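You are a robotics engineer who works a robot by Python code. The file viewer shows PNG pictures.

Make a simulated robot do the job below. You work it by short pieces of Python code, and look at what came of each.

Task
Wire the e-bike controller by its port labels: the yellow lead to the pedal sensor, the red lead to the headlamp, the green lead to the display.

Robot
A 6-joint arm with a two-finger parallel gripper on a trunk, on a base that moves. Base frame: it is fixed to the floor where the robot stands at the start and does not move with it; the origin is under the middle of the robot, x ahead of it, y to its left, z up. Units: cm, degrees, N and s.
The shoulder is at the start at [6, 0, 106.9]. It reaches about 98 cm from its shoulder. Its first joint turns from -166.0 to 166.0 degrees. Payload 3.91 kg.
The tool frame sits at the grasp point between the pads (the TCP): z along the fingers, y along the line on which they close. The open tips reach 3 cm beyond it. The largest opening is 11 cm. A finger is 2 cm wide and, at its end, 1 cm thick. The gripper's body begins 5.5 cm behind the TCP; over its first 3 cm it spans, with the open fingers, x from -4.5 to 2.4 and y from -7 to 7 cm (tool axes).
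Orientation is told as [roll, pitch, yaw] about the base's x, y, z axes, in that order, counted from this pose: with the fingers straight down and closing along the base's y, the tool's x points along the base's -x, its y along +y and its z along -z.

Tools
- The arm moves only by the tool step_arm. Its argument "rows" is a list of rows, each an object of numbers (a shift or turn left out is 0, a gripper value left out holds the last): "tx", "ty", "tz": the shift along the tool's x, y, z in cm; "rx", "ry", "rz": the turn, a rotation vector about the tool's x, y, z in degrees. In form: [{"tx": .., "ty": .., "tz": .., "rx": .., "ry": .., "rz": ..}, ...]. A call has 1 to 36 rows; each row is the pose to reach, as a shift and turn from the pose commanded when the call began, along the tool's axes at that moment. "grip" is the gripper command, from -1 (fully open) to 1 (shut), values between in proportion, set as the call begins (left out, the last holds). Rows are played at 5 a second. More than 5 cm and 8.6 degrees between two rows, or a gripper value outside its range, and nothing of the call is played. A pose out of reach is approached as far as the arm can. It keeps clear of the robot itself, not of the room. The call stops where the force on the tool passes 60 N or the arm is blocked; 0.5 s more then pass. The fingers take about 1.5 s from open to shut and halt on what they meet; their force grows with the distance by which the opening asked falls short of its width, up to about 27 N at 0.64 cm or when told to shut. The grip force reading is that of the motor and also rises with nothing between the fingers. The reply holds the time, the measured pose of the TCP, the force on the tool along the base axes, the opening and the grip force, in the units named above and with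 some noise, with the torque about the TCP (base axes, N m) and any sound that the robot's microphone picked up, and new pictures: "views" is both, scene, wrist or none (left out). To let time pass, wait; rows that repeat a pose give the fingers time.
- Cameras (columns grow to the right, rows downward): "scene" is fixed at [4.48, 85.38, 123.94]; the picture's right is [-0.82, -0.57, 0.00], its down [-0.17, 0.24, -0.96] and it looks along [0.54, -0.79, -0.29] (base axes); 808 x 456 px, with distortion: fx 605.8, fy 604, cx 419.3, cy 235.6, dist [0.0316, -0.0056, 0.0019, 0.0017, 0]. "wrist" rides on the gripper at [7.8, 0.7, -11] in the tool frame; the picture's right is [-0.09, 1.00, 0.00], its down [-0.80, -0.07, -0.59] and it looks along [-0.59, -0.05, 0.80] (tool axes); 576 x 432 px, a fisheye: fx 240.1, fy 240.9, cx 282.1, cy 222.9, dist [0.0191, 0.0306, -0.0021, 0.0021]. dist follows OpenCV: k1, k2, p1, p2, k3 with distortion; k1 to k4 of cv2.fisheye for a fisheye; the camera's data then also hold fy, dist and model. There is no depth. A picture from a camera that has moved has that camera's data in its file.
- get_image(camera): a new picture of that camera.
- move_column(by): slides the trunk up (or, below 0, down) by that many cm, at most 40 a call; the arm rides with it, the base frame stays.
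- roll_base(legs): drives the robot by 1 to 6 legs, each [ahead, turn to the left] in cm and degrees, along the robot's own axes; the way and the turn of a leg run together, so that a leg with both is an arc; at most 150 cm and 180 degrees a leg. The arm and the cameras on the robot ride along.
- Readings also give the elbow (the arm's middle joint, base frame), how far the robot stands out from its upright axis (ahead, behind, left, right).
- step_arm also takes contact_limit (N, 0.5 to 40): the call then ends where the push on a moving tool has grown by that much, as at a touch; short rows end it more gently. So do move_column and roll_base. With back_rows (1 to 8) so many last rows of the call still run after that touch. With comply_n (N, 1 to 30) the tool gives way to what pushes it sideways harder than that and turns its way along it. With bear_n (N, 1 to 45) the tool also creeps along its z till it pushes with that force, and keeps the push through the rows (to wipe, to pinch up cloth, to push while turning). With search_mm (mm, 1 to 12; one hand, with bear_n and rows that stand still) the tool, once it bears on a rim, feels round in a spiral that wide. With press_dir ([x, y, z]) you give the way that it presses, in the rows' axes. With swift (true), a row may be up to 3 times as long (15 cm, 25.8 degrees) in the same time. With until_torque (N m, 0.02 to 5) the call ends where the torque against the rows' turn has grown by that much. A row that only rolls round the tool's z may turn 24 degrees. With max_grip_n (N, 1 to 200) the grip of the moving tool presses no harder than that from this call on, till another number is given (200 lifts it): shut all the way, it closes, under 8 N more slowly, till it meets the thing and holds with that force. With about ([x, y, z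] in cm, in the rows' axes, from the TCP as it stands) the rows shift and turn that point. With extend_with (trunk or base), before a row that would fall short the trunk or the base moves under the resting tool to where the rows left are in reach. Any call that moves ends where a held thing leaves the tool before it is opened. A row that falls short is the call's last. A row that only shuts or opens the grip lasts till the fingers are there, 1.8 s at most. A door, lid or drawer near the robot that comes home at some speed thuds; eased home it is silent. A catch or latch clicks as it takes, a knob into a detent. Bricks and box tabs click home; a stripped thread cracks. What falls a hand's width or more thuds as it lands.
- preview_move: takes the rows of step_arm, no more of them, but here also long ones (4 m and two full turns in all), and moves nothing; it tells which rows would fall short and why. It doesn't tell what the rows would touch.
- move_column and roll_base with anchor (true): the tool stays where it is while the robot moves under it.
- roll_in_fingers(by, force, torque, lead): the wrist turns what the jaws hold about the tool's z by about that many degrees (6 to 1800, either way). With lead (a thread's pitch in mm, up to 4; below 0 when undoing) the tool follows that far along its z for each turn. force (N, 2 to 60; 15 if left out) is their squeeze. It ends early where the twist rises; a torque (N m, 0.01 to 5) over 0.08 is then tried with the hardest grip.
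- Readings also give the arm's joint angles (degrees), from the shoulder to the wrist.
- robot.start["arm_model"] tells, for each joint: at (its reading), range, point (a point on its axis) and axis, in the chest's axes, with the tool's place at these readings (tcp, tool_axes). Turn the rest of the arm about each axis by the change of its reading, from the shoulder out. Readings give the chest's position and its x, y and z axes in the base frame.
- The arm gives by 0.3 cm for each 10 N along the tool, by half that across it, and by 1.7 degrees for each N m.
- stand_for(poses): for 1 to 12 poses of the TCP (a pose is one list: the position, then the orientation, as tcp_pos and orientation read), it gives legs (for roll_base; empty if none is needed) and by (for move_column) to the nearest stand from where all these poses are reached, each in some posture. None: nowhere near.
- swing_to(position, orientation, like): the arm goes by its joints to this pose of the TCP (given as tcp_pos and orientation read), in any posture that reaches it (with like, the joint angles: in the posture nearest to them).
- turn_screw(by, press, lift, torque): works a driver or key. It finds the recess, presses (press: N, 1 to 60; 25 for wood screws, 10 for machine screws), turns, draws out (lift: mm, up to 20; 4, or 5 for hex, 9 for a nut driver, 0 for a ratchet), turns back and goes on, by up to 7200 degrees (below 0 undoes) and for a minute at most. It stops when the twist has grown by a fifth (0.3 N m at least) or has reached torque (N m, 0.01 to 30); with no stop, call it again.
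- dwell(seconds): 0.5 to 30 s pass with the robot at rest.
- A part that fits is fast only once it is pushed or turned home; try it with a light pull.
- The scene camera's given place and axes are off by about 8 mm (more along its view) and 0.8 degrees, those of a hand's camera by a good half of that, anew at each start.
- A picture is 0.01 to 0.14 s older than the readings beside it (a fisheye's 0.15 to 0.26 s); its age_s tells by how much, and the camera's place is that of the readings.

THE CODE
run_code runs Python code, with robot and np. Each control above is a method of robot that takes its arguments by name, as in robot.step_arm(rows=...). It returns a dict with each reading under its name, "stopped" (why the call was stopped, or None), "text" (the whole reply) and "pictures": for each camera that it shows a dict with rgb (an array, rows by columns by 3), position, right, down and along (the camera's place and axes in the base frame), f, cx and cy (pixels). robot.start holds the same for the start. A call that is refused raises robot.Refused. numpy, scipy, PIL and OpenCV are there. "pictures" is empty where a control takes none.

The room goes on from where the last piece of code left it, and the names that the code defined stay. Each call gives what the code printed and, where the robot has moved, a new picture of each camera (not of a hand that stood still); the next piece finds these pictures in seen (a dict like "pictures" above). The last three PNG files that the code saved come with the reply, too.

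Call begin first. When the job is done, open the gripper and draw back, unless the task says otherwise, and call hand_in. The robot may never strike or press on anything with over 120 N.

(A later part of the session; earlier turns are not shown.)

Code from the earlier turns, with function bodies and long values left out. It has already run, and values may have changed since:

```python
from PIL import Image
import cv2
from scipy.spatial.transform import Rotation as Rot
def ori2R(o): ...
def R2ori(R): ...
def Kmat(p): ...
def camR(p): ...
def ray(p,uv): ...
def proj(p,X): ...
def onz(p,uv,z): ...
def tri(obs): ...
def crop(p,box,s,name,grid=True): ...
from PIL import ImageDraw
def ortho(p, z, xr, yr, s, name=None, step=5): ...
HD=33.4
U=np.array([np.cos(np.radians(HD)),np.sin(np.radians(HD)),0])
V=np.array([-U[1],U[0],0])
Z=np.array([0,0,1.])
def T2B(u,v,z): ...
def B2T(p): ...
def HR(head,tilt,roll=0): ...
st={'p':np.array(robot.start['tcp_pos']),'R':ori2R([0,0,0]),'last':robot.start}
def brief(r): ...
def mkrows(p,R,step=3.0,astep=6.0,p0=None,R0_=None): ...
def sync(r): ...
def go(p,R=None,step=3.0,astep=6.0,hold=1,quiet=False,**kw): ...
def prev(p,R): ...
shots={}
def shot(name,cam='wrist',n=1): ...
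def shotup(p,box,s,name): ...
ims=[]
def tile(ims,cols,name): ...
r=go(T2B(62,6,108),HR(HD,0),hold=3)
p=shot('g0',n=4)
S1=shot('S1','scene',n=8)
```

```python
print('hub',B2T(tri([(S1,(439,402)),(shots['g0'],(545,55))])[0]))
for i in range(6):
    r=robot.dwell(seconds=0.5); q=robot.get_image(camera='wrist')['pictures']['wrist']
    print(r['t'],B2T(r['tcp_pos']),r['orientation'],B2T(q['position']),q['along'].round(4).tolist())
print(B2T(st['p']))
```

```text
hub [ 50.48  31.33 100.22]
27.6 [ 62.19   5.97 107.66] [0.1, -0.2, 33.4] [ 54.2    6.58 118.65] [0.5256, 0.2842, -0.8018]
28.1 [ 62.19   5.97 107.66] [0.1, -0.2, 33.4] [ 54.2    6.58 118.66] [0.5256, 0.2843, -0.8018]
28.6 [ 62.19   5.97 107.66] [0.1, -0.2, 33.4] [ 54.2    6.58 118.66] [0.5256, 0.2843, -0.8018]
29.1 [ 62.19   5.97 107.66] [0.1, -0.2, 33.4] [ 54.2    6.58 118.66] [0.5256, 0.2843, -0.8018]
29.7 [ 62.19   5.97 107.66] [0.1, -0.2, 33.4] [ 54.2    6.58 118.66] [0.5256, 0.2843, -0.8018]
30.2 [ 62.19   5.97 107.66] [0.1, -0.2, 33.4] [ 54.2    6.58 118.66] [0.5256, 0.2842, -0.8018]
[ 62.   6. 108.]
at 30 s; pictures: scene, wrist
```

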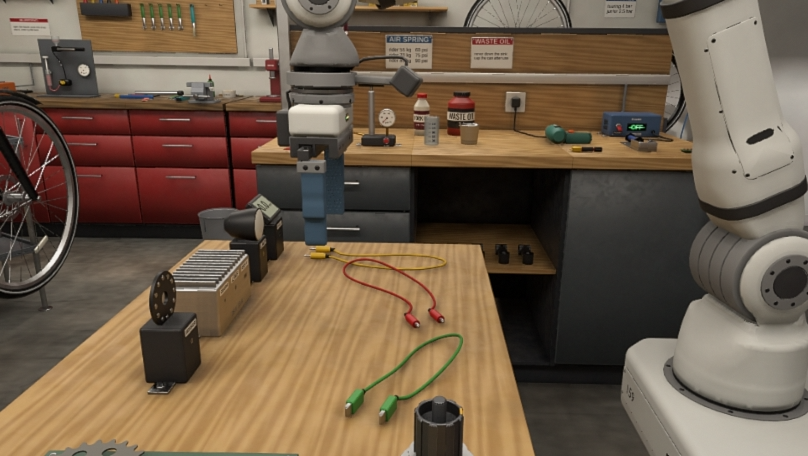

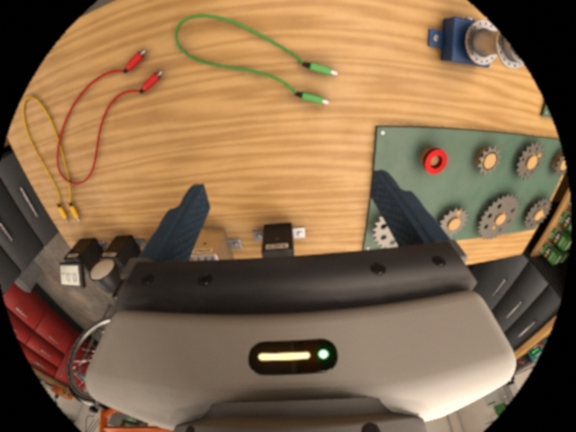

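```python
def gripper_pts(o=11):
    P=[]
    for s in(-1,1):
        for x in(-1,1):
            for z,t in((3,1),(0,1.5),(-3,2),(-5.5,2)):
                P+= [(x,s*o/2,z),(x,s*(o/2+t),z)]
    for x in(-4.5,2.4):
        for y in np.linspace(-7,7,5):
            for z in(-5.5,-8.5,-11): P.append((x,y,z))
    for x in(6.5,11):
        for y in(-1.5,3):
            for z in(-9.5,-14.5): P.append((x,y,z))
    for a in np.radians(np.arange(0,360,45)):
        for z in(-14,-20,-25): P.append((5*np.cos(a),5*np.sin(a),z))
    return np.array(P,float)
ZT=85.6
BOX=[((79.7,-22,ZT),(90,-7.5,94.2)),((79.7,-1,ZT),(86,5,93.3)),((81.5,-1,ZT),(84,5,100)),((79.5,-35,ZT),(87,-28.5,99)),((79.3,-48,ZT),(87,-40,99.5)),((46,24,ZT),(56,37,102))]
def clear(p,R,o=11):
    P=B2T(p+gripper_pts(o)@R.T)
    d=[np.min(np.linalg.norm(np.maximum(np.maximum(np.array(a)-P,P-np.array(b)),0),axis=1)) for a,b in BOX]
    return round(float(P[:,2].min()-ZT),2),round(float(min(d)),2)
tgt=T2B(80,-14.8,90.2)
CAM=np.array([7.8,.7,-11])
cal=[]
for head,tilt,roll,dist,ang in [(0,20,0,22,30),(-35,25,0,23,28),(-30,5,15,24,28),(0,0,0,23,30),(30,5,-15,24,28),(35,25,0,23,28),(20,35,20,24,25),(0,40,0,30,25),(-20,35,-20,24,25),(0,30,0,20,35),(0,10,0,20.5,38)]:
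    R=HR(HD+head,tilt,roll)
    d=np.array([-np.sin(np.radians(ang)),-0.03,np.cos(np.radians(ang))])
    p=tgt-R@(CAM+d*dist)
    print(head,tilt,roll,B2T(p),clear(p,R)); cal.append((p,R))
```

```text
0 20 0 [ 74.24 -14.84  96.67] (7.91, 3.5)
-35 25 0 [ 74.55 -10.99  97.37] (8.63, 0.9)
-30 5 15 [ 74.96 -14.91  99.71] (9.46, 4.19)
0 0 0 [ 76.3  -14.81  99.12] (10.52, 3.07)
30 5 -15 [ 74.94 -14.65  99.7 ] (9.45, 4.18)
35 25 0 [ 74.56 -18.62  97.37] (8.63, 0.9)
20 35 20 [ 74.   -20.88  97.14] (6.83, 1.85)
0 40 0 [ 65.86 -14.6   99.47] (10.92, 11.72)
-20 35 -20 [74.02 -8.69 97.13] (6.82, 1.78)
0 30 0 [ 74.13 -14.9   93.03] (4.33, 3.21)
0 10 0 [ 74.36 -14.88  94.44] (5.71, 3.84)
at 30 s; pictures: none, as the robot has not moved
```

```python
def pathclear(p,R,o=11):
    rv=Rot.from_matrix(st['R'].T@R).as_rotvec()
    c=[clear(st['p']+(p-st['p'])*t,st['R']@Rot.from_rotvec(rv*t).as_matrix(),o) for t in np.linspace(0,1,15)]
    return np.min(c,0)
ims=[]
r=go(T2B(66,-10,104),HR(HD,10),hold=0,quiet=True)
for i,(p,R) in enumerate(cal):
    if clear(p,R)[1]<3: p=p-3*U
    c=pathclear(p,R)
    if min(c)<2.5: print('skip',i,c); continue
    r=go(p,R,hold=4,quiet=True); print(i,c,r['joint angles'])
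    if r['stopped']: break
    q=shot('k%d'%i,n=3)
    ims.append(crop(q,(190,120,390,260),2,None,grid=False))
tile(ims,4,'a.png')
```

```text
0 [7.91 3.5 ] [13.8, 29.8, 0.0, 91.3, 7.3, 39.9, -18.7]
1 [7.91 2.8 ] [5.1, 24.3, 0.0, 100.5, -21.9, 35.1, 45.7]
2 [8.63 2.64] [16.5, 34.0, 0.0, 78.3, 15.7, 60.1, 5.9]
3 [9.46 3.05] [11.9, 41.0, 0.0, 65.9, 0.0, 73.1, -11.8]
4 [9.45 3.05] [9.4, 31.7, 0.0, 82.4, -10.4, 53.4, -33.3]
5 [8.63 2.64] [23.2, 29.6, 0.0, 91.6, 28.6, 48.5, -75.1]
6 [6.83 2.86] [30.5, 34.6, 0.0, 88.0, 46.1, 61.3, -81.4]
7 [6.83 4.21] [18.3, 13.1, 0.0, 119.0, 51.5, 15.0, -64.4]
8 [6.82 4.16] [-3.4, 24.7, 0.0, 105.4, -56.2, 39.5, 71.5]
9 [4.33 3.13] [14.7, 29.3, 0.0, 101.3, 19.6, 21.4, -31.1]
10 [4.33 3.21] [13.1, 34.9, 0.0, 84.7, 2.8, 50.6, -14.6]
at 54 s; pictures: scene, wrist, a.png
```

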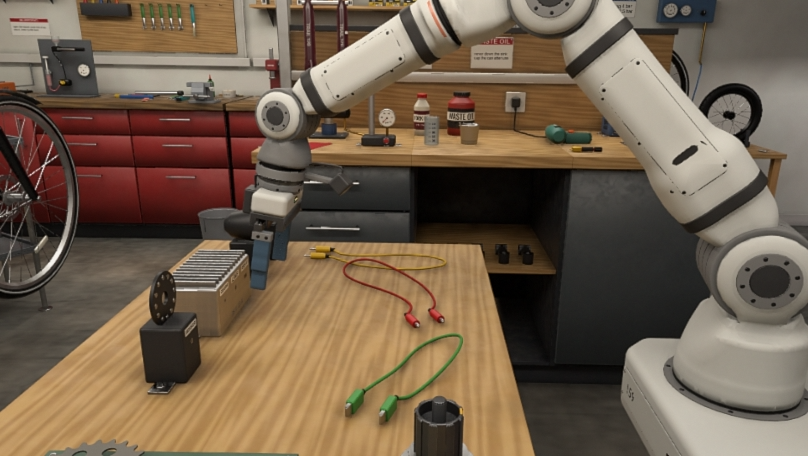

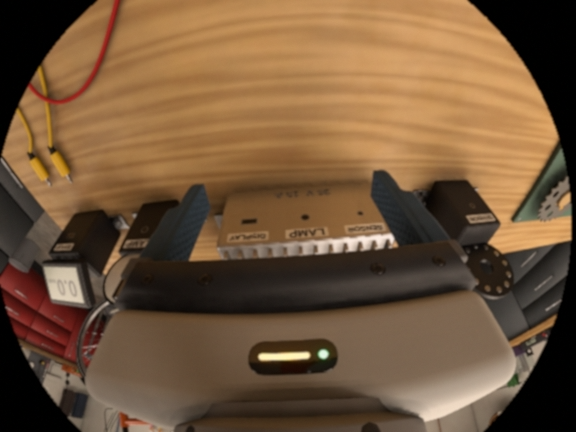

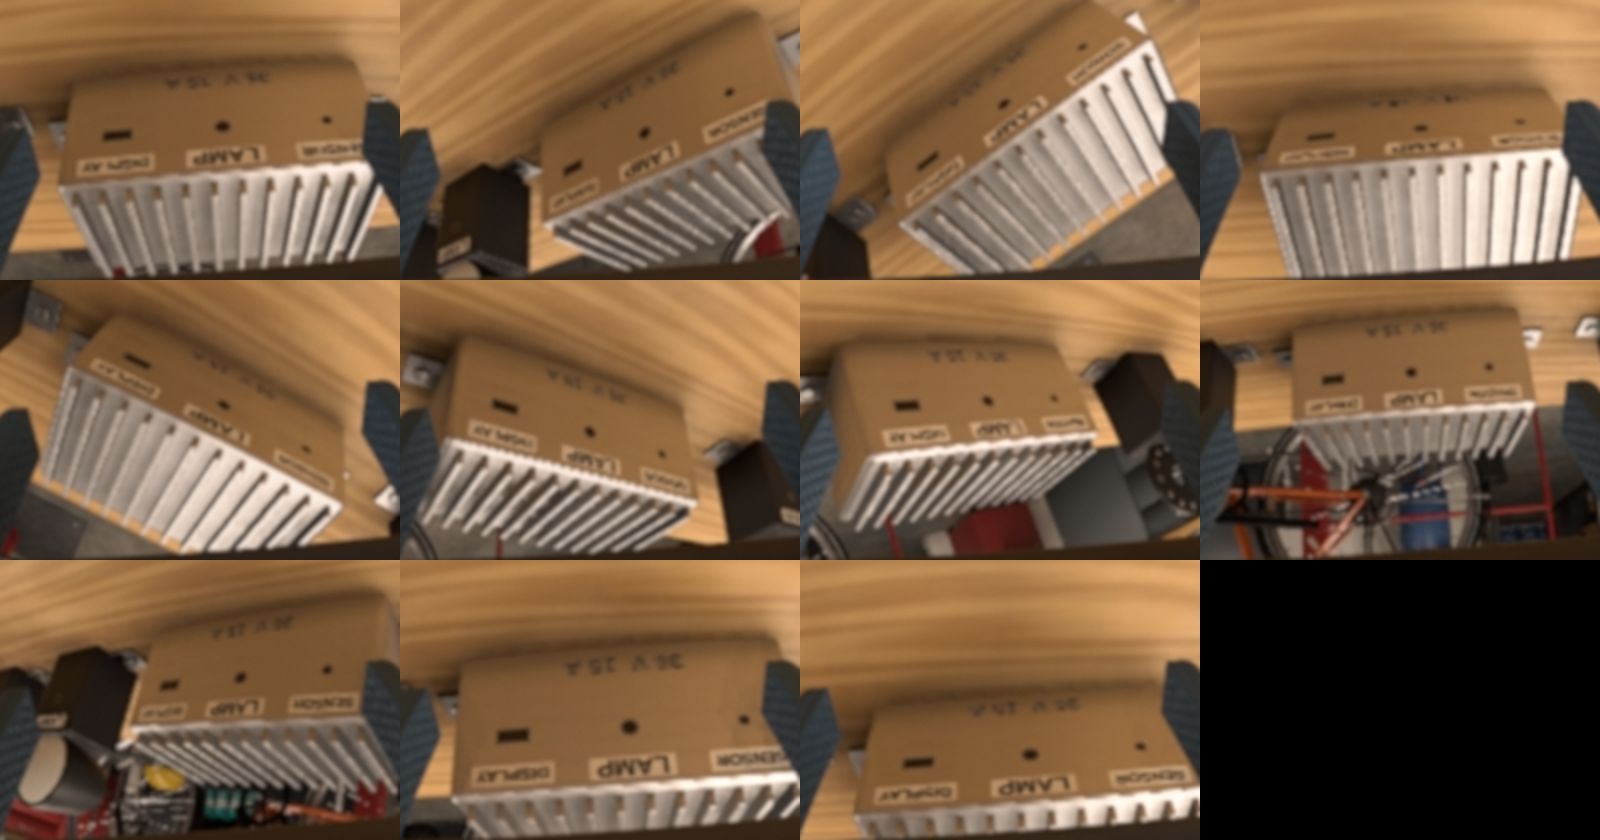

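```python
from scipy.optimize import least_squares
from scipy import ndimage as ndi
def blob(p,uv,rad=9):
    g=p['rgb'].astype(float)@[.5,.4,.1]
    u0,v0=int(round(uv[0])),int(round(uv[1]))
    sub=g[v0-rad-6:v0+rad+7,u0-rad-6:u0+rad+7]
    bg=np.median(g[v0-3:v0+4,u0-rad-2:u0+rad+3])
    bg=np.percentile(g[v0-4:v0+5,u0-rad-2:u0+rad+3],65)
    d=bg-sub; c=rad+6
    k=np.unravel_index(np.argmax(d[c-2:c+3,c-2:c+3]),(5,5)); k=(k[0]+c-2,k[1]+c-2)
    lab,n=ndi.label(d>0.4*d[k]); m=lab==lab[k]
    w=np.where(m,d-0.4*d[k],0); cy,cx=ndi.center_of_mass(w)
    return np.array([u0-c+cx,v0-c+cy])
raw={0:[(117,135),(222,126),(326,120)],1:[(573,167),(644,133),(729,92)],2:[(927,161),(1004,104),(1082,47)],3:[(1321,137),(1420,128),(1520,122)],
4:[(137,360),(223,405),(306,449)],5:[(505,407),(590,432),(661,454)],6:[(907,406),(987,401),(1054,398)],7:[(1333,379),(1411,372),(1489,367)],
8:[(169,685),(240,678),(326,670)],9:[(513,736),(629,727),(744,720)],10:[(918,763),(1030,754),(1140,747)]}
OBS=[]
for i,l in raw.items():
    for j,(x,y) in enumerate(l):
        uv=(190+(x-400*(i%4))/2-.25,120+(y-280*(i//4))/2-.25)
        OBS.append(('k%d'%i,j,blob(shots['k%d'%i],uv)))
for j,(x,y) in enumerate([(758,343),(500,365),(245,381)]): OBS.append(('c1',j,blob(shots['c1'],(400-x/5-.5,260-y/5-.5))))
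for j,(x,y) in enumerate([(1247,236),(1019,255),(795,270)]): OBS.append(('ctl1',j,blob(shots['ctl1'],(380-(x-720)/4-.5,260-y/4-.5))))
HE=np.zeros(6)
def fix(p,he=None):
    he=HE if he is None else he
    C=camR(p); q=dict(p); q['position']=np.array(p['position'])+C@he[:3]
    C2=C@Rot.from_rotvec(he[3:],degrees=True).as_matrix()
    q['right'],q['down'],q['along']=C2.T; return q
def res(x,obs):
    P=x[6:].reshape(-1,3)
    return np.r_[np.concatenate([proj(fix(shots[n],x[:6]),P[j])-uv for n,j,uv in obs]),x[:3]/0.5*0.5,x[3:6]/0.5*0.5]
x0=np.r_[np.zeros(6),T2B(80,-19.3,90.2),T2B(80,-14.8,90.2),T2B(80,-10.3,90.2)]
s=least_squares(res,x0,args=(OBS,))
print(s.x[:6],B2T(s.x[6:].reshape(-1,3))); print(s.fun[:-6].reshape(-1,6)); print('sd',np.sqrt(np.diag(np.linalg.inv(s.jac.T@s.jac)))*s.fun.std())
```

```text
[-0.51  0.23  0.03 -0.31 -0.02  0.89] [[ 79.29 -18.66  89.5 ]
 [ 79.31 -13.81  89.56]
 [ 79.32  -8.96  89.62]]
[[ 0.18 -0.25 -0.02 -0.15 -0.13 -0.12]
 [-0.32 -0.56 -0.14 -0.47 -0.08 -0.22]
 [-0.47  0.47 -0.26  0.37  0.02  0.12]
 [ 0.4   0.34  0.43  0.23  0.51  0.18]
 [ 0.06 -0.49  0.41 -0.46  0.64 -0.47]
 [-1.11  0.83 -1.18  0.73 -1.1   0.66]
 [ 0.41 -0.69  0.4  -0.63  0.5  -0.64]
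 [ 0.25 -0.01  0.45  0.02  0.55 -0.08]
 [ 0.    0.09  0.05  0.42  0.15  0.64]
 [ 0.04 -1.04 -0.1  -1.18 -0.24 -1.26]
 [-0.05 -0.04 -0.2  -0.06 -0.26 -0.09]
 [-0.23  0.48 -0.18  0.37 -0.27  0.34]
 [ 0.64  0.87  0.37  0.92 -0.08  0.89]]
sd [0.09 0.08 0.15 0.19 0.22 0.3  0.04 0.04 0.05 0.04 0.04 0.05 0.04 0.05 0.05]
at 54 s; pictures: none, as the robot has not moved
```

```python
def res2(x,obs):
    P=x[6:].reshape(-1,3)
    return np.r_[res(x,obs),(P[:,2]-P[:,2].mean())*100]
s=least_squares(res2,x0,args=(OBS,)); HE=s.x[:6].copy(); PORT=s.x[6:].reshape(-1,3).copy()
print(HE,B2T(PORT),s.fun.std())
def draw(p,pts,box,sc,name=None,lines=()):
    im=crop(p,box,sc,None); d=ImageDraw.Draw(im)
    f=lambda X:(proj(p,X)-box[:2]+.5)*sc
    for X in pts:
        u,v=f(X); d.ellipse([u-2,v-2,u+2,v+2],fill=(255,0,255))
    for L in lines:
        for a,b in zip(L[:-1],L[1:]):
            q=f(np.linspace(a,b,8)); d.line([tuple(x) for x in q],fill=(255,0,255))
    if name: im.save(name)
    return im
p=fix(shots['k9']); tl=lambda p,X: p['tcp']+np.array(X,float)@p['R'].T
L=[tl(p,[(1,s*5.5,-3),(1,s*5.5,3),(-1,s*5.5,3),(-1,s*5.5,-3)]) for s in(-1,1)]+[tl(p,[(1,s*5.5,3),(1,s*6.5,3),(1,s*6.5,0)]) for s in (-1,1)]
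draw(p,[],(130,150,460,270),4,'a.png',L)
def face(p,u,vr,zr,s,name=None,gain=1):
    vs=np.arange(vr[1],vr[0],-1/s); zs=np.arange(zr[1],zr[0],-1/s)
    Zg,Vg=np.meshgrid(zs,vs,indexing='ij')
    X=u*U+Vg[...,None]*V+Zg[...,None]*Z
    uv=proj(p,X).astype(np.float32)
    im=Image.fromarray(np.clip(cv2.remap(p['rgb'],uv[...,0],uv[...,1],cv2.INTER_CUBIC)*float(gain),0,255).astype(np.uint8)); d=ImageDraw.Draw(im)
    for v in np.arange(np.ceil(vr[0]),vr[1]): x=(vr[1]-v)*s; d.line([x,0,x,8],fill=(0,255,255)); d.text((x+2,8),'%g'%v,fill=(0,255,255))
    for z in np.arange(np.ceil(zr[0]),zr[1]): y=(zr[1]-z)*s; d.line([0,y,8,y],fill=(0,255,255)); d.text((10,y-5),'%g'%z,fill=(0,255,255))
    if name: im.save(name)
    return im
tile([face(fix(shots['sen1']),79.3,(-1,7),(84,94),50,gain=2.5),face(fix(shots['lamp1']),79.3,(-34,-26),(84,94),50,gain=2.5),face(fix(shots['disp1']),79.3,(-45,-37),(84,94),50,gain=2.5),
face(fix(shots['ctl1']),79.3,(-14,-6),(84,94),50,gain=1.3),face(fix(shots['ctl1']),79.3,(-22,-14),(84,94),50,gain=1.3)],3,'b.png')
```

```text
[-0.55  0.24  0.05 -0.29  0.13  0.49] [[ 79.28 -18.65  89.55]
 [ 79.3  -13.81  89.55]
 [ 79.32  -8.96  89.55]] 0.5057856703423663
at 54 s; pictures: a.png, b.png
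```

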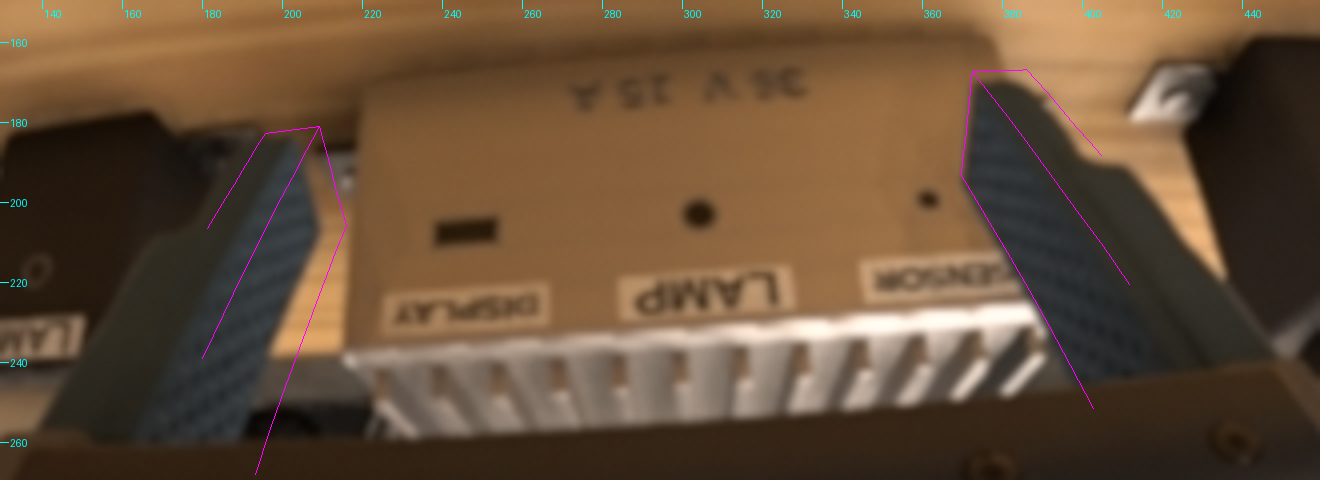

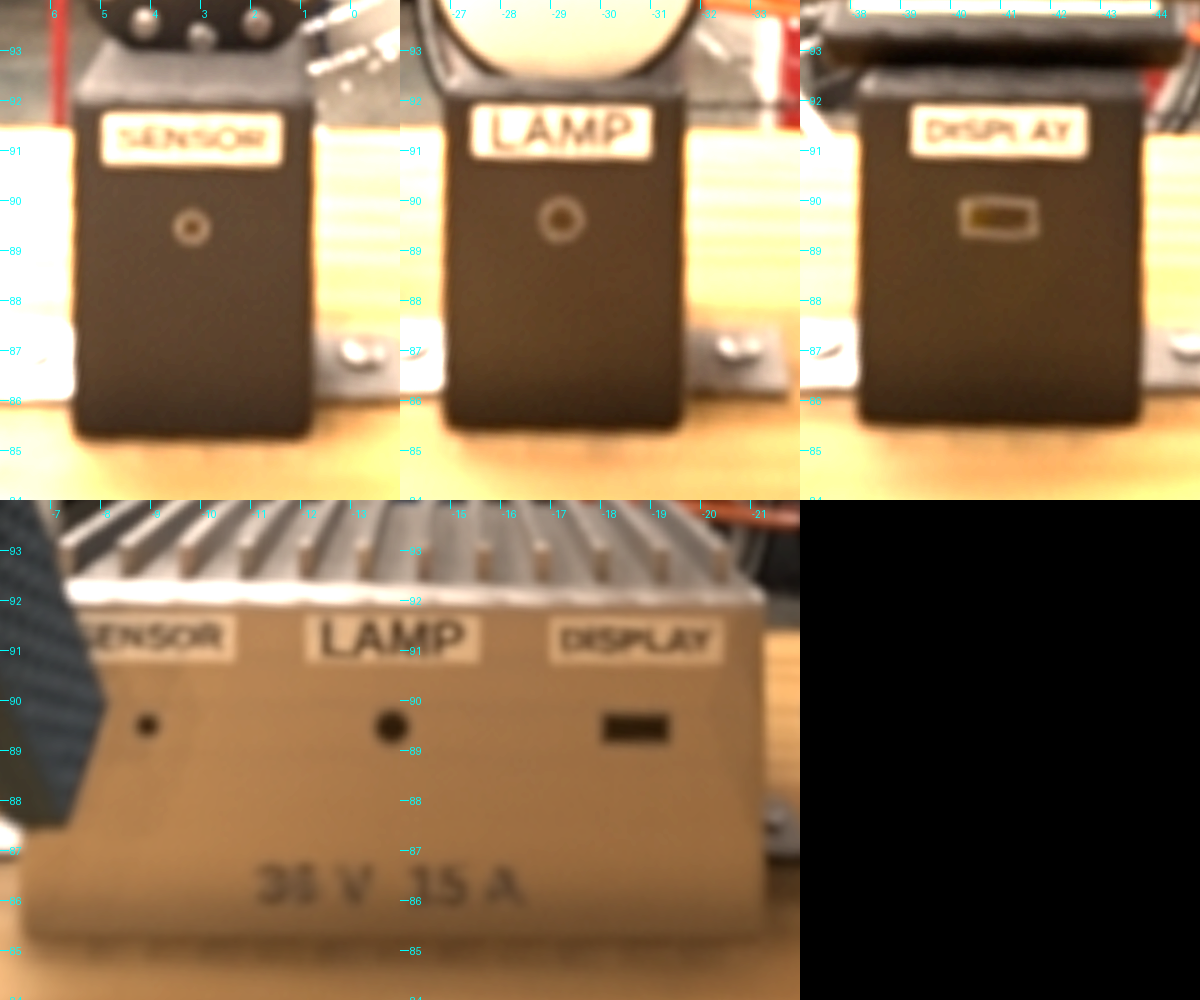

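```python
ZT=85.3
r=go(T2B(68,-14,92),HR(HD,0),hold=2,quiet=True)
r=go(st['p'],grip=1,hold=8)
p=fix(shot('closed',n=4))
L=[tl(p,[(1,0,-3),(1,0,3),(-1,0,3),(-1,0,-3)])]+[tl(p,[(1,0,3),(1,s*1,3),(1,s*1,0)]) for s in (-1,1)]
draw(p,[],(230,150,350,280),7,'a.png',L)
r=go(T2B(68,-14,89.3),hold=2,quiet=True)
r=go(T2B(68,-14,87.6),step=0.1,hold=0,contact_limit=3)
r=robot.dwell(seconds=0.6); brief(r)
S=shot('Stouch','scene',n=4); draw(S,[np.array(r['tcp_pos'])-3*Z],(240,230,360,340),7,'b.png')
```

```text
t 58.7 stop: None | tcpT [ 67.74 -13.81  91.86] ori [-0.1, 0.0, 33.5] | F(T) [-0.64  1.02  0.6 ] M [-0.01, 0.0, 0.0] open 0.0 gf 18.8 | j [12.9, 32.6, 0.0, 92.6, -0.1, 54.8, -12.8]
    mean force [0.08, 0.13, 0.09]
    joints allow a turn about the tool's z of [180.0, -160.0]
   err [-0.26  0.19 -0.14] [-0.08 -0.06  0.1 ]
t 63.0 stop: stopped in row 16: the force on the tool changed by as much as was asked; the commanded pose now lies on the row's line, as far along as the tool got | tcpT [ 67.97 -13.72  88.09] ori [0.0, 0.0, 33.5] | F(T) [0.25 0.2  1.5 ] M [-0.01, 0.02, -0.01] open 0.0 gf 19.3 | j [12.8, 35.6, 0.0, 94.1, 0.0, 50.2, -12.7]
    joints allow a turn about the tool's z of [180.0, -160.0]
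    stopped in row 16 the force on the tool changed by as much as was asked; the commanded pose now lies on the row's line, as far along as the tool got
   err [-0.03  0.28  0.49] [0.  0.  0.1]
t 63.6 stop: None | tcpT [ 67.97 -13.72  88.09] ori [-0.1, 0.0, 33.5] | F(T) [ 0.23 -0.75  0.8 ] M [0.0, 0.01, 0.03] open 0.0 gf 19.1 | j [12.8, 35.6, 0.0, 94.1, -0.1, 50.2, -12.7]
    mean force [0.28, -0.01, 1.16]
at 64 s; pictures: scene, wrist, a.png, b.png
```

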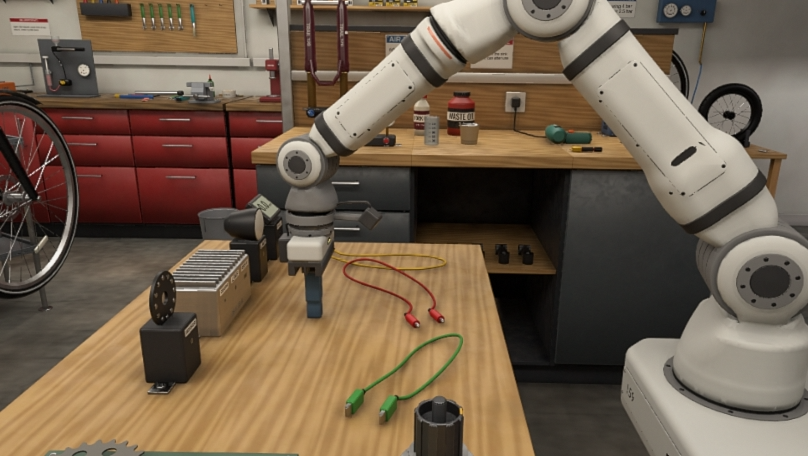

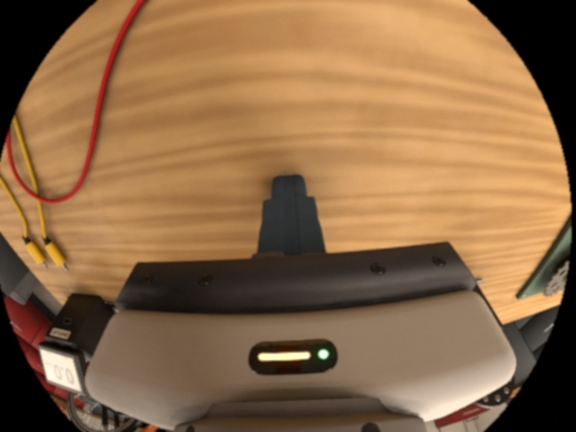

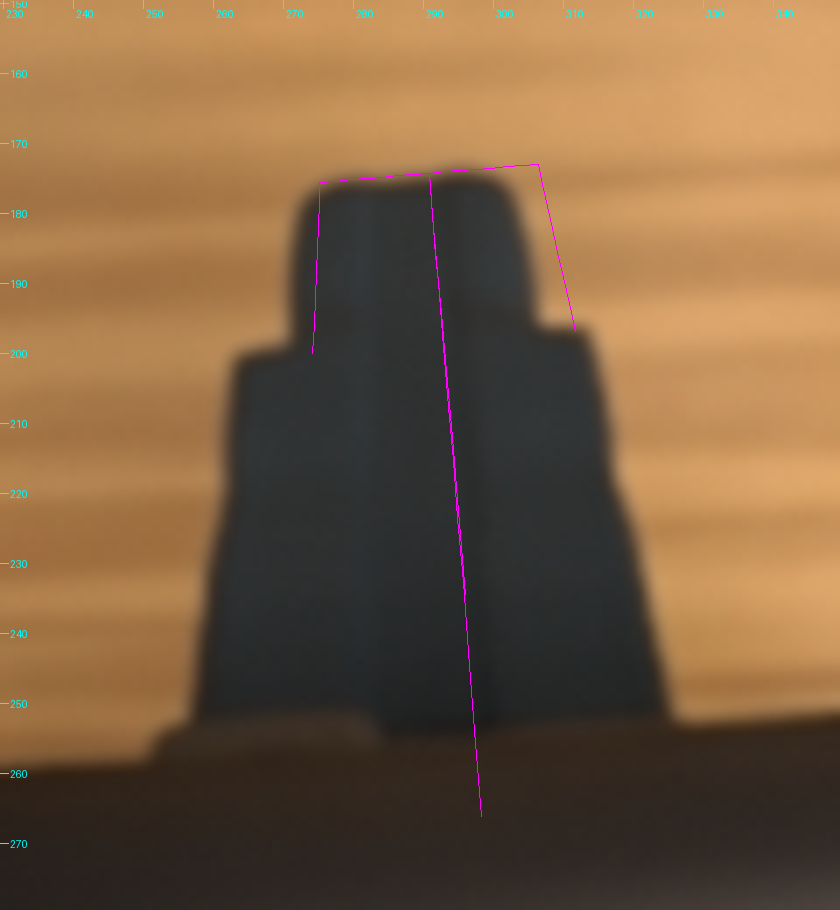

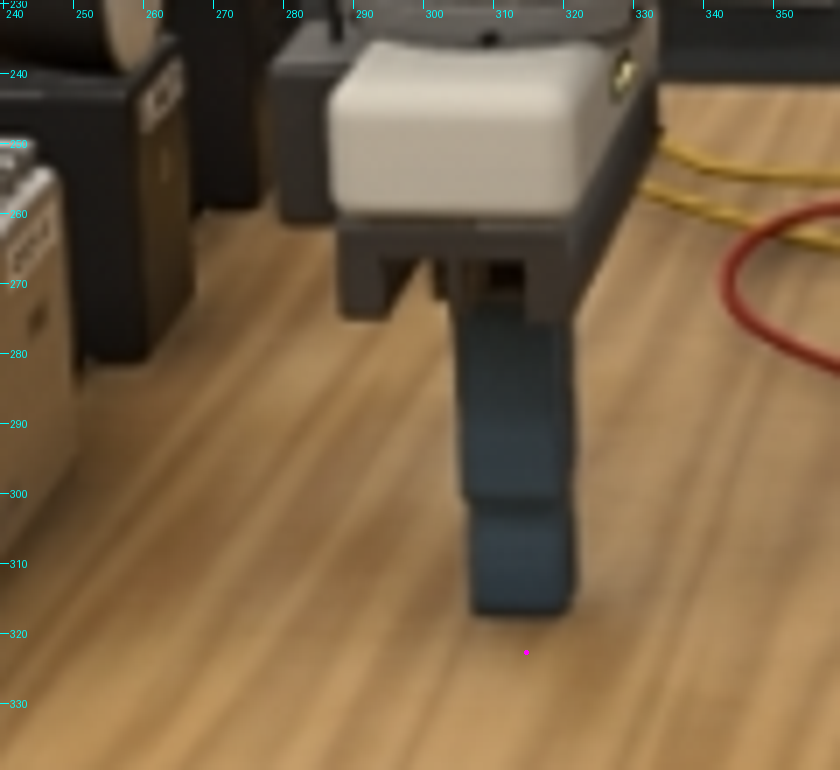

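```python
ZT=85.2; YOFF=-0.26
def top(p,z,ur,vr,s,name=None,step=1,gain=1):
    us=np.arange(ur[1],ur[0],-1/s); vs=np.arange(vr[1],vr[0],-1/s)
    Ug,Vg=np.meshgrid(us,vs,indexing='ij')
    X=Ug[...,None]*U+Vg[...,None]*V+z*Z
    uv=proj(p,X).astype(np.float32)
    im=Image.fromarray(np.clip(cv2.remap(p['rgb'],uv[...,0],uv[...,1],cv2.INTER_CUBIC)*float(gain),0,255).astype(np.uint8)); d=ImageDraw.Draw(im)
    for v in np.arange(np.ceil(vr[0]/step)*step,vr[1],step):
        x=(vr[1]-v)*s; d.text((x-8,2),'%g'%v,fill=(0,255,255))
        for u in np.arange(np.ceil(ur[0]/step)*step,ur[1],step):
            y=(ur[1]-u)*s; d.ellipse([x-1,y-1,x+1,y+1],fill=(0,255,255))
    for u in np.arange(np.ceil(ur[0]/step)*step,ur[1],step): d.text((2,(ur[1]-u)*s-5),'%g'%u,fill=(0,255,255))
    if name: im.save(name)
    return im
r=go(T2B(68,-14,98),hold=0,grip=-1,quiet=True)
r=go(T2B(66,-34,103),HR(HD,15),hold=4,quiet=True)
p=fix(shot('y0',n=3)); top(p,ZT+.2,(38,86),(-54,-4),20,'a.png',5)
tp,tR=T2B(73,-43,92),HR(HD,20); print(pathclear(tp,tR))
r=go(tp,tR,hold=4)
p=fix(shot('y1',n=4)); top(p,ZT+.55,(65,77),(-48,-36),70,'b.png')
```

```text
[3.64 3.95]
t 69.4 stop: None | tcpT [ 72.97 -43.27  92.09] ori [0.1, -20.0, 33.3] | F(T) [ 0.47  0.53 -0.2 ] M [-0.03, 0.01, -0.01] open 10.97 gf 0.0 | j [38.1, 49.2, 0.0, 63.6, 15.5, 52.2, -45.7]
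    mean force [0.55, -0.12, -0.02]
    joints allow a turn about the tool's z of [210.0, -120.0]
   err [-0.03 -0.27  0.09] [ 0.08  0.05 -0.07]
at 69 s; pictures: scene, wrist, a.png, b.png
```

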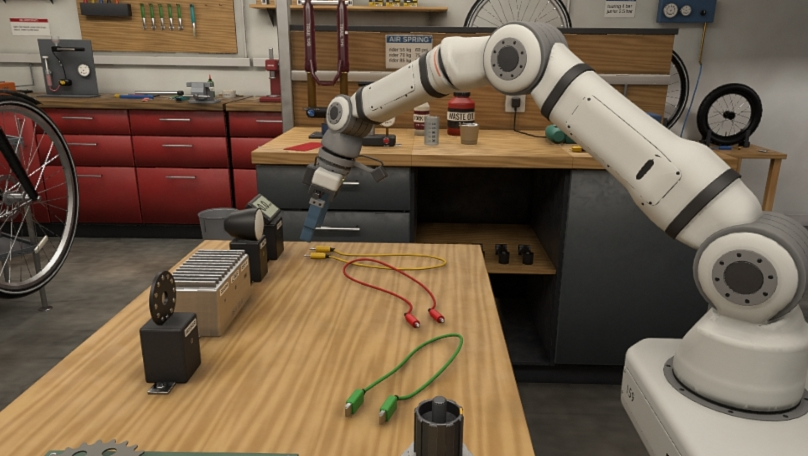

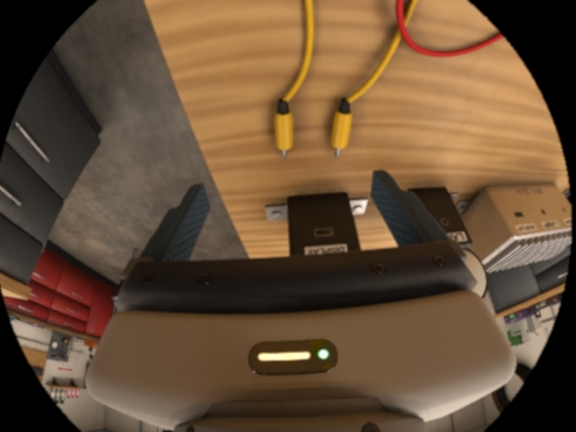

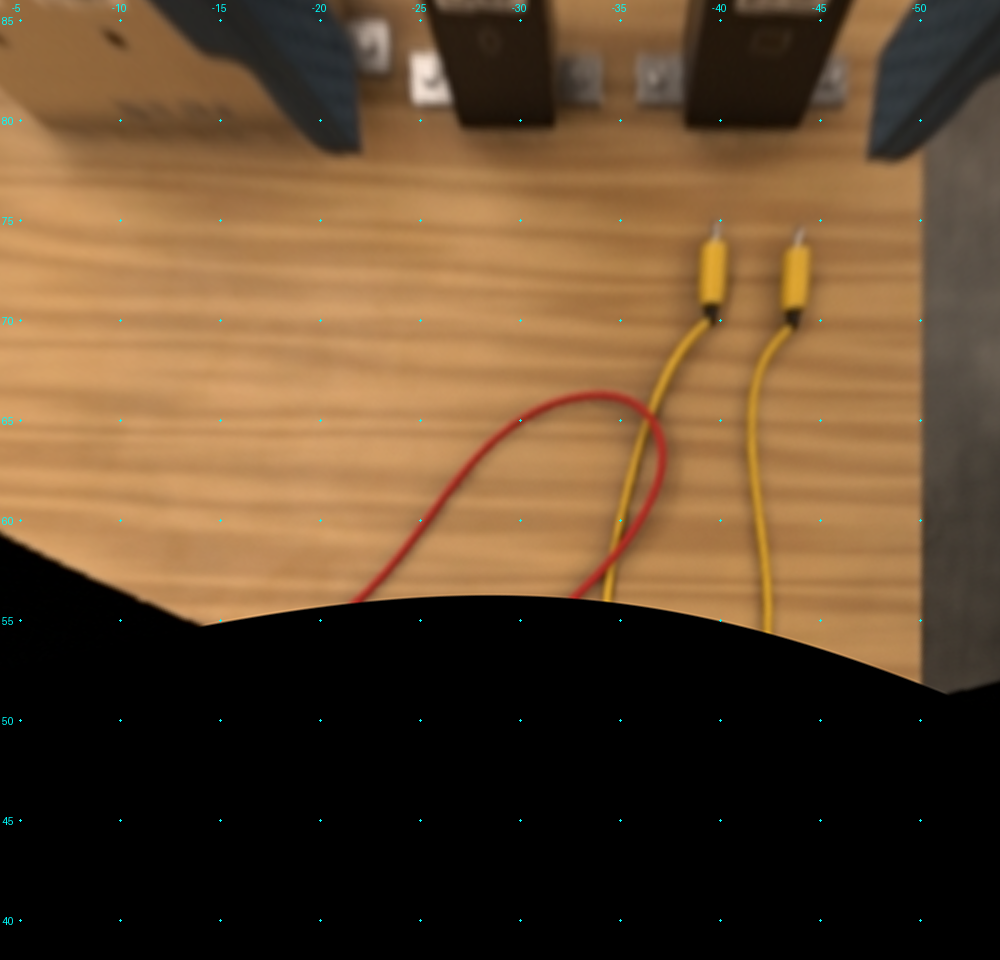

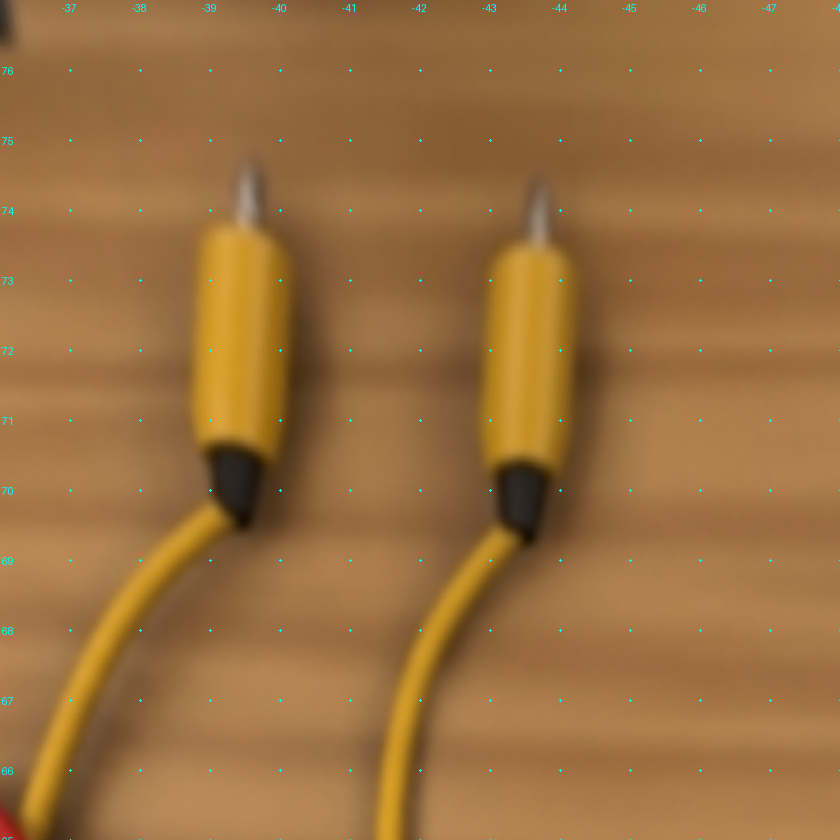

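```python
r=go(T2B(66,-36,102),HR(HD,10),hold=0,quiet=True)
r=go(T2B(58,-26,106),HR(HD,0),hold=4,quiet=True)
p=fix(shot('o1',n=3)); top(p,ZT+.2,(38,86),(-54,20),16,'a.png',5)
```

```text
at 73 s; pictures: scene, wrist, a.png
```

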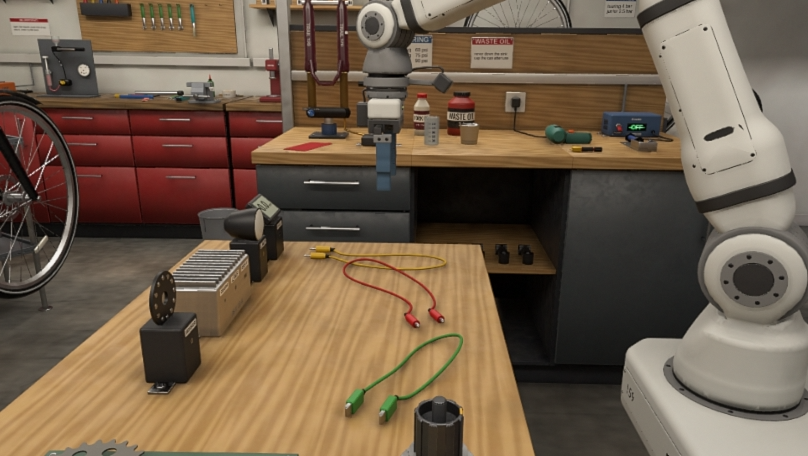

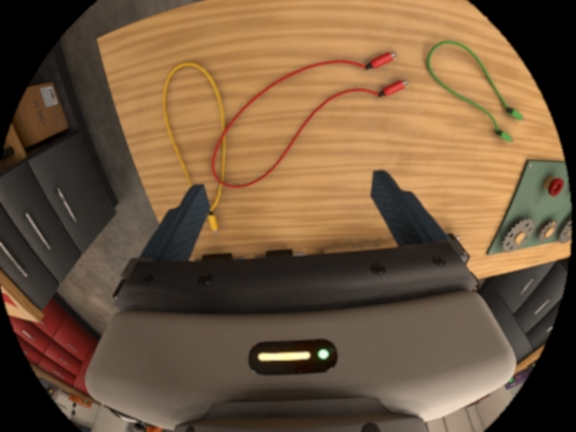

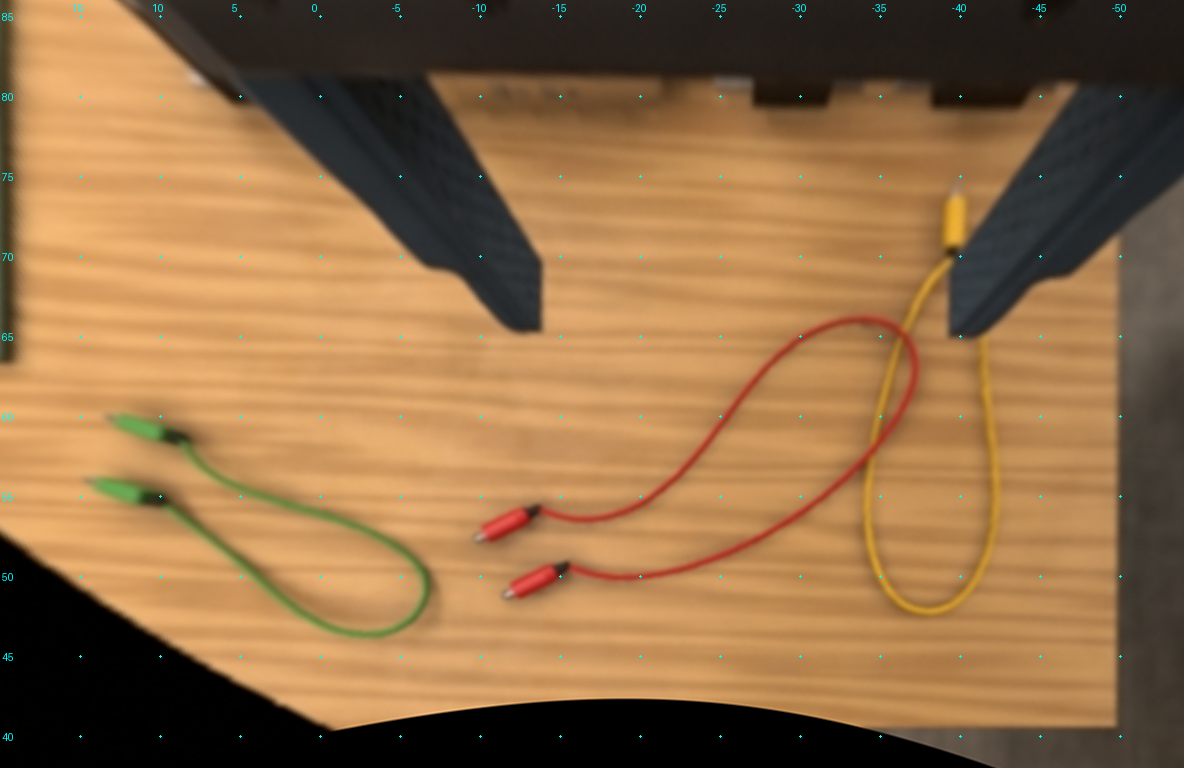

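```python
def gv(w): return float(np.clip(1-2*w/11.0,-1,1))
def meas(): r=st['last']; return np.array(r['tcp_pos']),ori2R(r['orientation'])
def nudge(dp,rv=(0,0,0),hold=3,step=1.0,**kw):
    # relative move, dp and rv in base axes
    R=Rot.from_rotvec(rv,degrees=True).as_matrix()@st['R']
    return go(st['p']+np.array(dp,float),R,hold=hold,step=step,quiet=True,**kw)
def fine(p,R,tol=0.04,atol=0.25,n=4,**kw):
    for i in range(n):
        pm,Rm=meas(); e=p-pm; rv=Rot.from_matrix(R@Rm.T).as_rotvec(degrees=True)
        if np.linalg.norm(e)<tol and np.linalg.norm(rv)<atol: break
        if np.linalg.norm(rv)<atol: rv=rv*0
        r=nudge(e,rv,**kw)
        if r['stopped']: break
    pm,Rm=meas(); print('fine err',B2T(pm-p),Rot.from_matrix(Rm@R.T).as_rotvec(degrees=True),'n',i,'F',B2T(st['last'].get('mean force',st['last']['wrist_force'])))
def tcp_for(X,R,loc): return np.array(X)-R@(np.array(loc,float)+[0,YOFF,0])
R=HR(HD-57.5,0); X=T2B(53.7,-29.5,ZT)
tp=tcp_for(X,R,(0,0,2.9))
r=go(tp+3*Z,R,hold=3,grip=gv(2.5),quiet=True); fine(tp+3*Z,R)
p=fix(shot('r0',n=2)); top(p,ZT+.2,(47,61),(-37,-23),50,'a.png'); draw(p,[X],(220,100,360,240),5,'b.png')
```

```text
fine err [ 0.1  -0.21 -0.14] [ 0.14 -0.17 -0.1 ] n 3 F [-0.12 -0.74  0.08]
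at 79 s; pictures: scene, wrist, a.png, b.png
```

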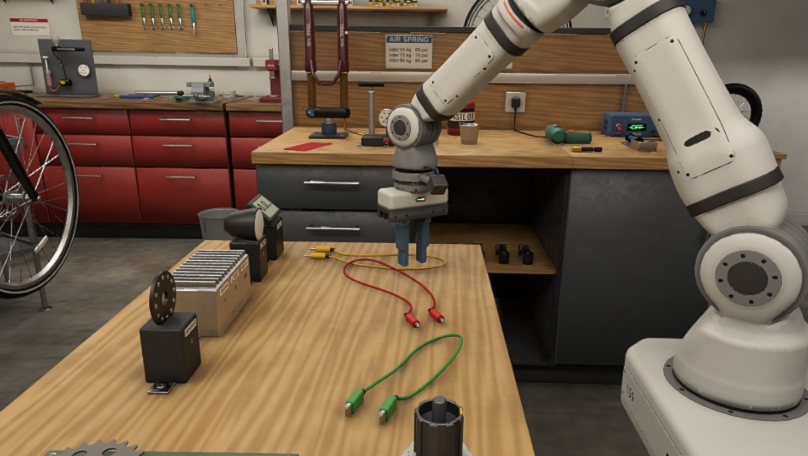

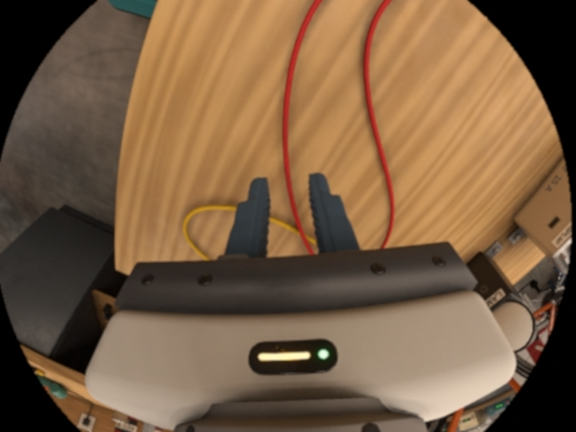

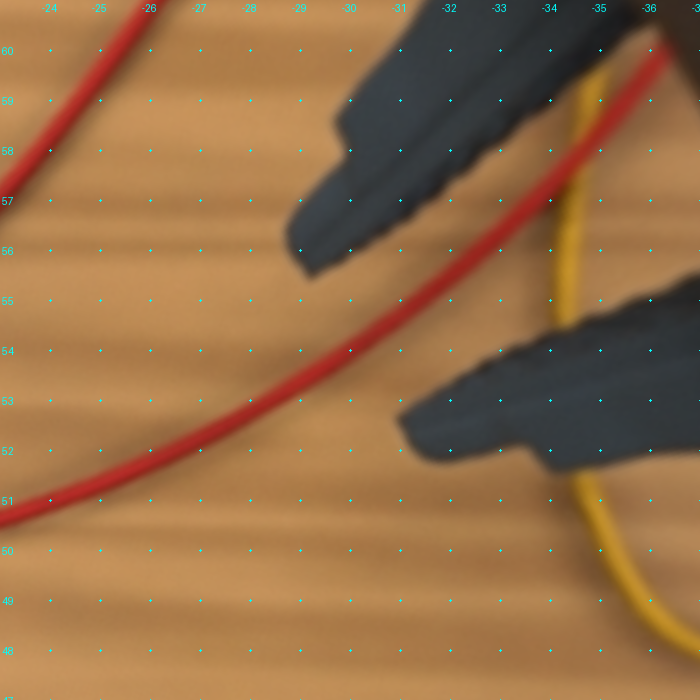

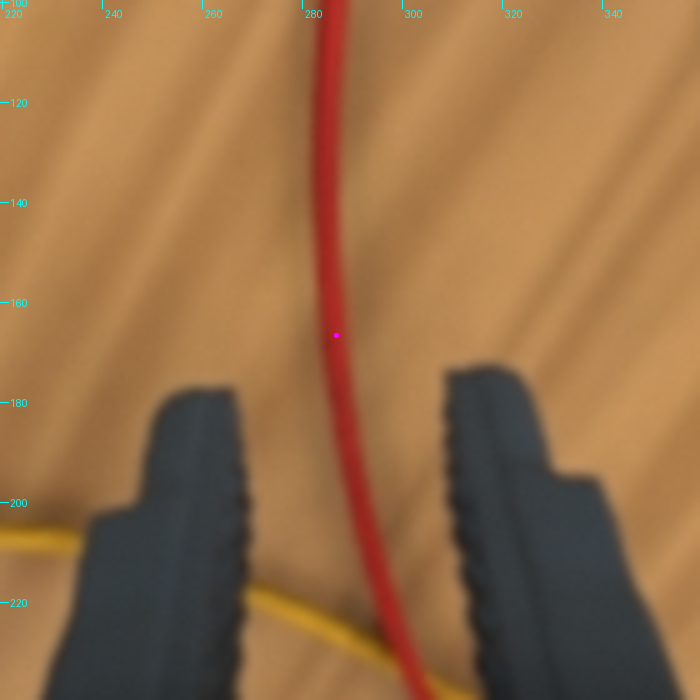

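```python
for ax,nm in((V,'v'),(U,'u'),(Z,'z')):
    for d in (0.1,0.1,0.1,0.1,0.1,-0.1,-0.1,-0.1,-0.1,-0.1):
        r=nudge(ax*d,hold=3); print(nm,d,'cmd',B2T(st['p']),'meas',B2T(r['tcp_pos']),'diff',B2T(np.array(r['tcp_pos'])-st['p']),r['orientation'],r['trunk travel left (down, up)'])
```

```text
v 0.1 cmd [ 54.08 -29.37  91.13] meas [ 53.93 -29.46  90.98] diff [-0.16 -0.09 -0.15] [0.2, -0.1, -24.2] [-41.4, 19.6]
v 0.1 cmd [ 54.08 -29.27  91.13] meas [ 53.89 -29.26  91.26] diff [-0.19  0.01  0.13] [0.2, -0.1, -24.2] [-41.4, 19.6]
v 0.1 cmd [ 54.08 -29.17  91.13] meas [ 53.91 -29.27  91.24] diff [-0.17 -0.1   0.11] [0.2, -0.1, -24.2] [-41.4, 19.6]
v 0.1 cmd [ 54.08 -29.07  91.13] meas [ 53.97 -29.26  91.21] diff [-0.12 -0.19  0.08] [0.2, -0.1, -24.2] [-41.4, 19.6]
v 0.1 cmd [ 54.08 -28.97  91.13] meas [ 53.85 -29.11  91.36] diff [-0.24 -0.14  0.23] [0.2, -0.1, -24.2] [-41.4, 19.6]
v -0.1 cmd [ 54.08 -29.07  91.13] meas [ 54.   -29.22  91.13] diff [-0.08 -0.16 -0.  ] [0.2, -0.1, -24.2] [-41.4, 19.6]
v -0.1 cmd [ 54.08 -29.17  91.13] meas [ 53.93 -29.38  91.25] diff [-0.15 -0.21  0.12] [0.2, -0.1, -24.2] [-41.4, 19.6]
v -0.1 cmd [ 54.08 -29.27  91.13] meas [ 53.99 -29.33  90.98] diff [-0.09 -0.06 -0.15] [0.2, -0.1, -24.2] [-41.4, 19.6]
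v -0.1 cmd [ 54.08 -29.37  91.13] meas [ 53.85 -29.28  91.13] diff [-0.24  0.09 -0.  ] [0.2, -0.1, -24.2] [-41.4, 19.6]
v -0.1 cmd [ 54.08 -29.47  91.13] meas [ 53.95 -29.49  91.12] diff [-0.14 -0.02 -0.01] [0.2, -0.1, -24.2] [-41.4, 19.6]
u 0.1 cmd [ 54.18 -29.47  91.13] meas [ 53.93 -29.62  91.09] diff [-0.25 -0.15 -0.04] [0.2, -0.1, -24.2] [-41.4, 19.6]
u 0.1 cmd [ 54.28 -29.47  91.13] meas [ 54.07 -29.46  91.22] diff [-0.21  0.01  0.09] [0.2, -0.1, -24.2] [-41.4, 19.6]
u 0.1 cmd [ 54.38 -29.47  91.13] meas [ 54.25 -29.5   91.08] diff [-0.13 -0.03 -0.05] [0.2, -0.1, -24.2] [-41.4, 19.6]
u 0.1 cmd [ 54.48 -29.47  91.13] meas [ 54.12 -29.61  90.99] diff [-0.37 -0.14 -0.14] [0.2, -0.1, -24.2] [-41.4, 19.6]
u 0.1 cmd [ 54.58 -29.47  91.13] meas [ 54.38 -29.71  91.16] diff [-0.2  -0.25  0.03] [0.2, -0.1, -24.2] [-41.4, 19.6]
u -0.1 cmd [ 54.48 -29.47  91.13] meas [ 54.3  -29.67  91.1 ] diff [-0.18 -0.21 -0.03] [0.2, -0.1, -24.2] [-41.4, 19.6]
u -0.1 cmd [ 54.38 -29.47  91.13] meas [ 54.2  -29.58  91.19] diff [-0.19 -0.11  0.06] [0.2, -0.1, -24.2] [-41.4, 19.6]
u -0.1 cmd [ 54.28 -29.47  91.13] meas [ 54.12 -29.57  91.15] diff [-0.17 -0.11  0.02] [0.2, -0.1, -24.2] [-41.4, 19.6]
u -0.1 cmd [ 54.18 -29.47  91.13] meas [ 54.07 -29.53  91.11] diff [-0.11 -0.07 -0.02] [0.2, -0.1, -24.2] [-41.4, 19.6]
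u -0.1 cmd [ 54.08 -29.47  91.13] meas [ 53.9  -29.54  91.3 ] diff [-0.18 -0.07  0.17] [0.2, -0.1, -24.2] [-41.4, 19.6]
z 0.1 cmd [ 54.08 -29.47  91.23] meas [ 53.9  -29.68  91.28] diff [-0.18 -0.22  0.05] [0.2, -0.1, -24.2] [-41.4, 19.6]
z 0.1 cmd [ 54.08 -29.47  91.33] meas [ 53.9  -29.68  91.27] diff [-0.18 -0.22 -0.06] [0.2, -0.1, -24.2] [-41.4, 19.6]
z 0.1 cmd [ 54.08 -29.47  91.43] meas [ 53.9  -29.55  91.33] diff [-0.19 -0.08 -0.1 ] [0.2, -0.1, -24.2] [-41.4, 19.6]
z 0.1 cmd [ 54.08 -29.47  91.53] meas [ 53.88 -29.67  91.58] diff [-0.21 -0.2   0.05] [0.2, -0.1, -24.2] [-41.4, 19.6]
z 0.1 cmd [ 54.08 -29.47  91.63] meas [ 54.02 -29.64  91.69] diff [-0.06 -0.18  0.06] [0.2, -0.1, -24.2] [-41.4, 19.6]
z -0.1 cmd [ 54.08 -29.47  91.53] meas [ 54.   -29.58  91.61] diff [-0.08 -0.12  0.08] [0.2, -0.1, -24.2] [-41.4, 19.6]
z -0.1 cmd [ 54.08 -29.47  91.43] meas [ 54.   -29.58  91.62] diff [-0.08 -0.12  0.19] [0.2, -0.1, -24.2] [-41.4, 19.6]
z -0.1 cmd [ 54.08 -29.47  91.33] meas [ 53.94 -29.68  91.4 ] diff [-0.14 -0.21  0.07] [0.2, -0.1, -24.2] [-41.4, 19.6]
z -0.1 cmd [ 54.08 -29.47  91.23] meas [ 53.95 -29.55  91.3 ] diff [-0.14 -0.08  0.07] [0.2, -0.1, -24.2] [-41.4, 19.6]
z -0.1 cmd [ 54.08 -29.47  91.13] meas [ 53.85 -29.47  91.11] diff [-0.23 -0.   -0.02] [0.2, -0.1, -24.2] [-41.4, 19.6]
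at 106 s; pictures: scene, wrist
```

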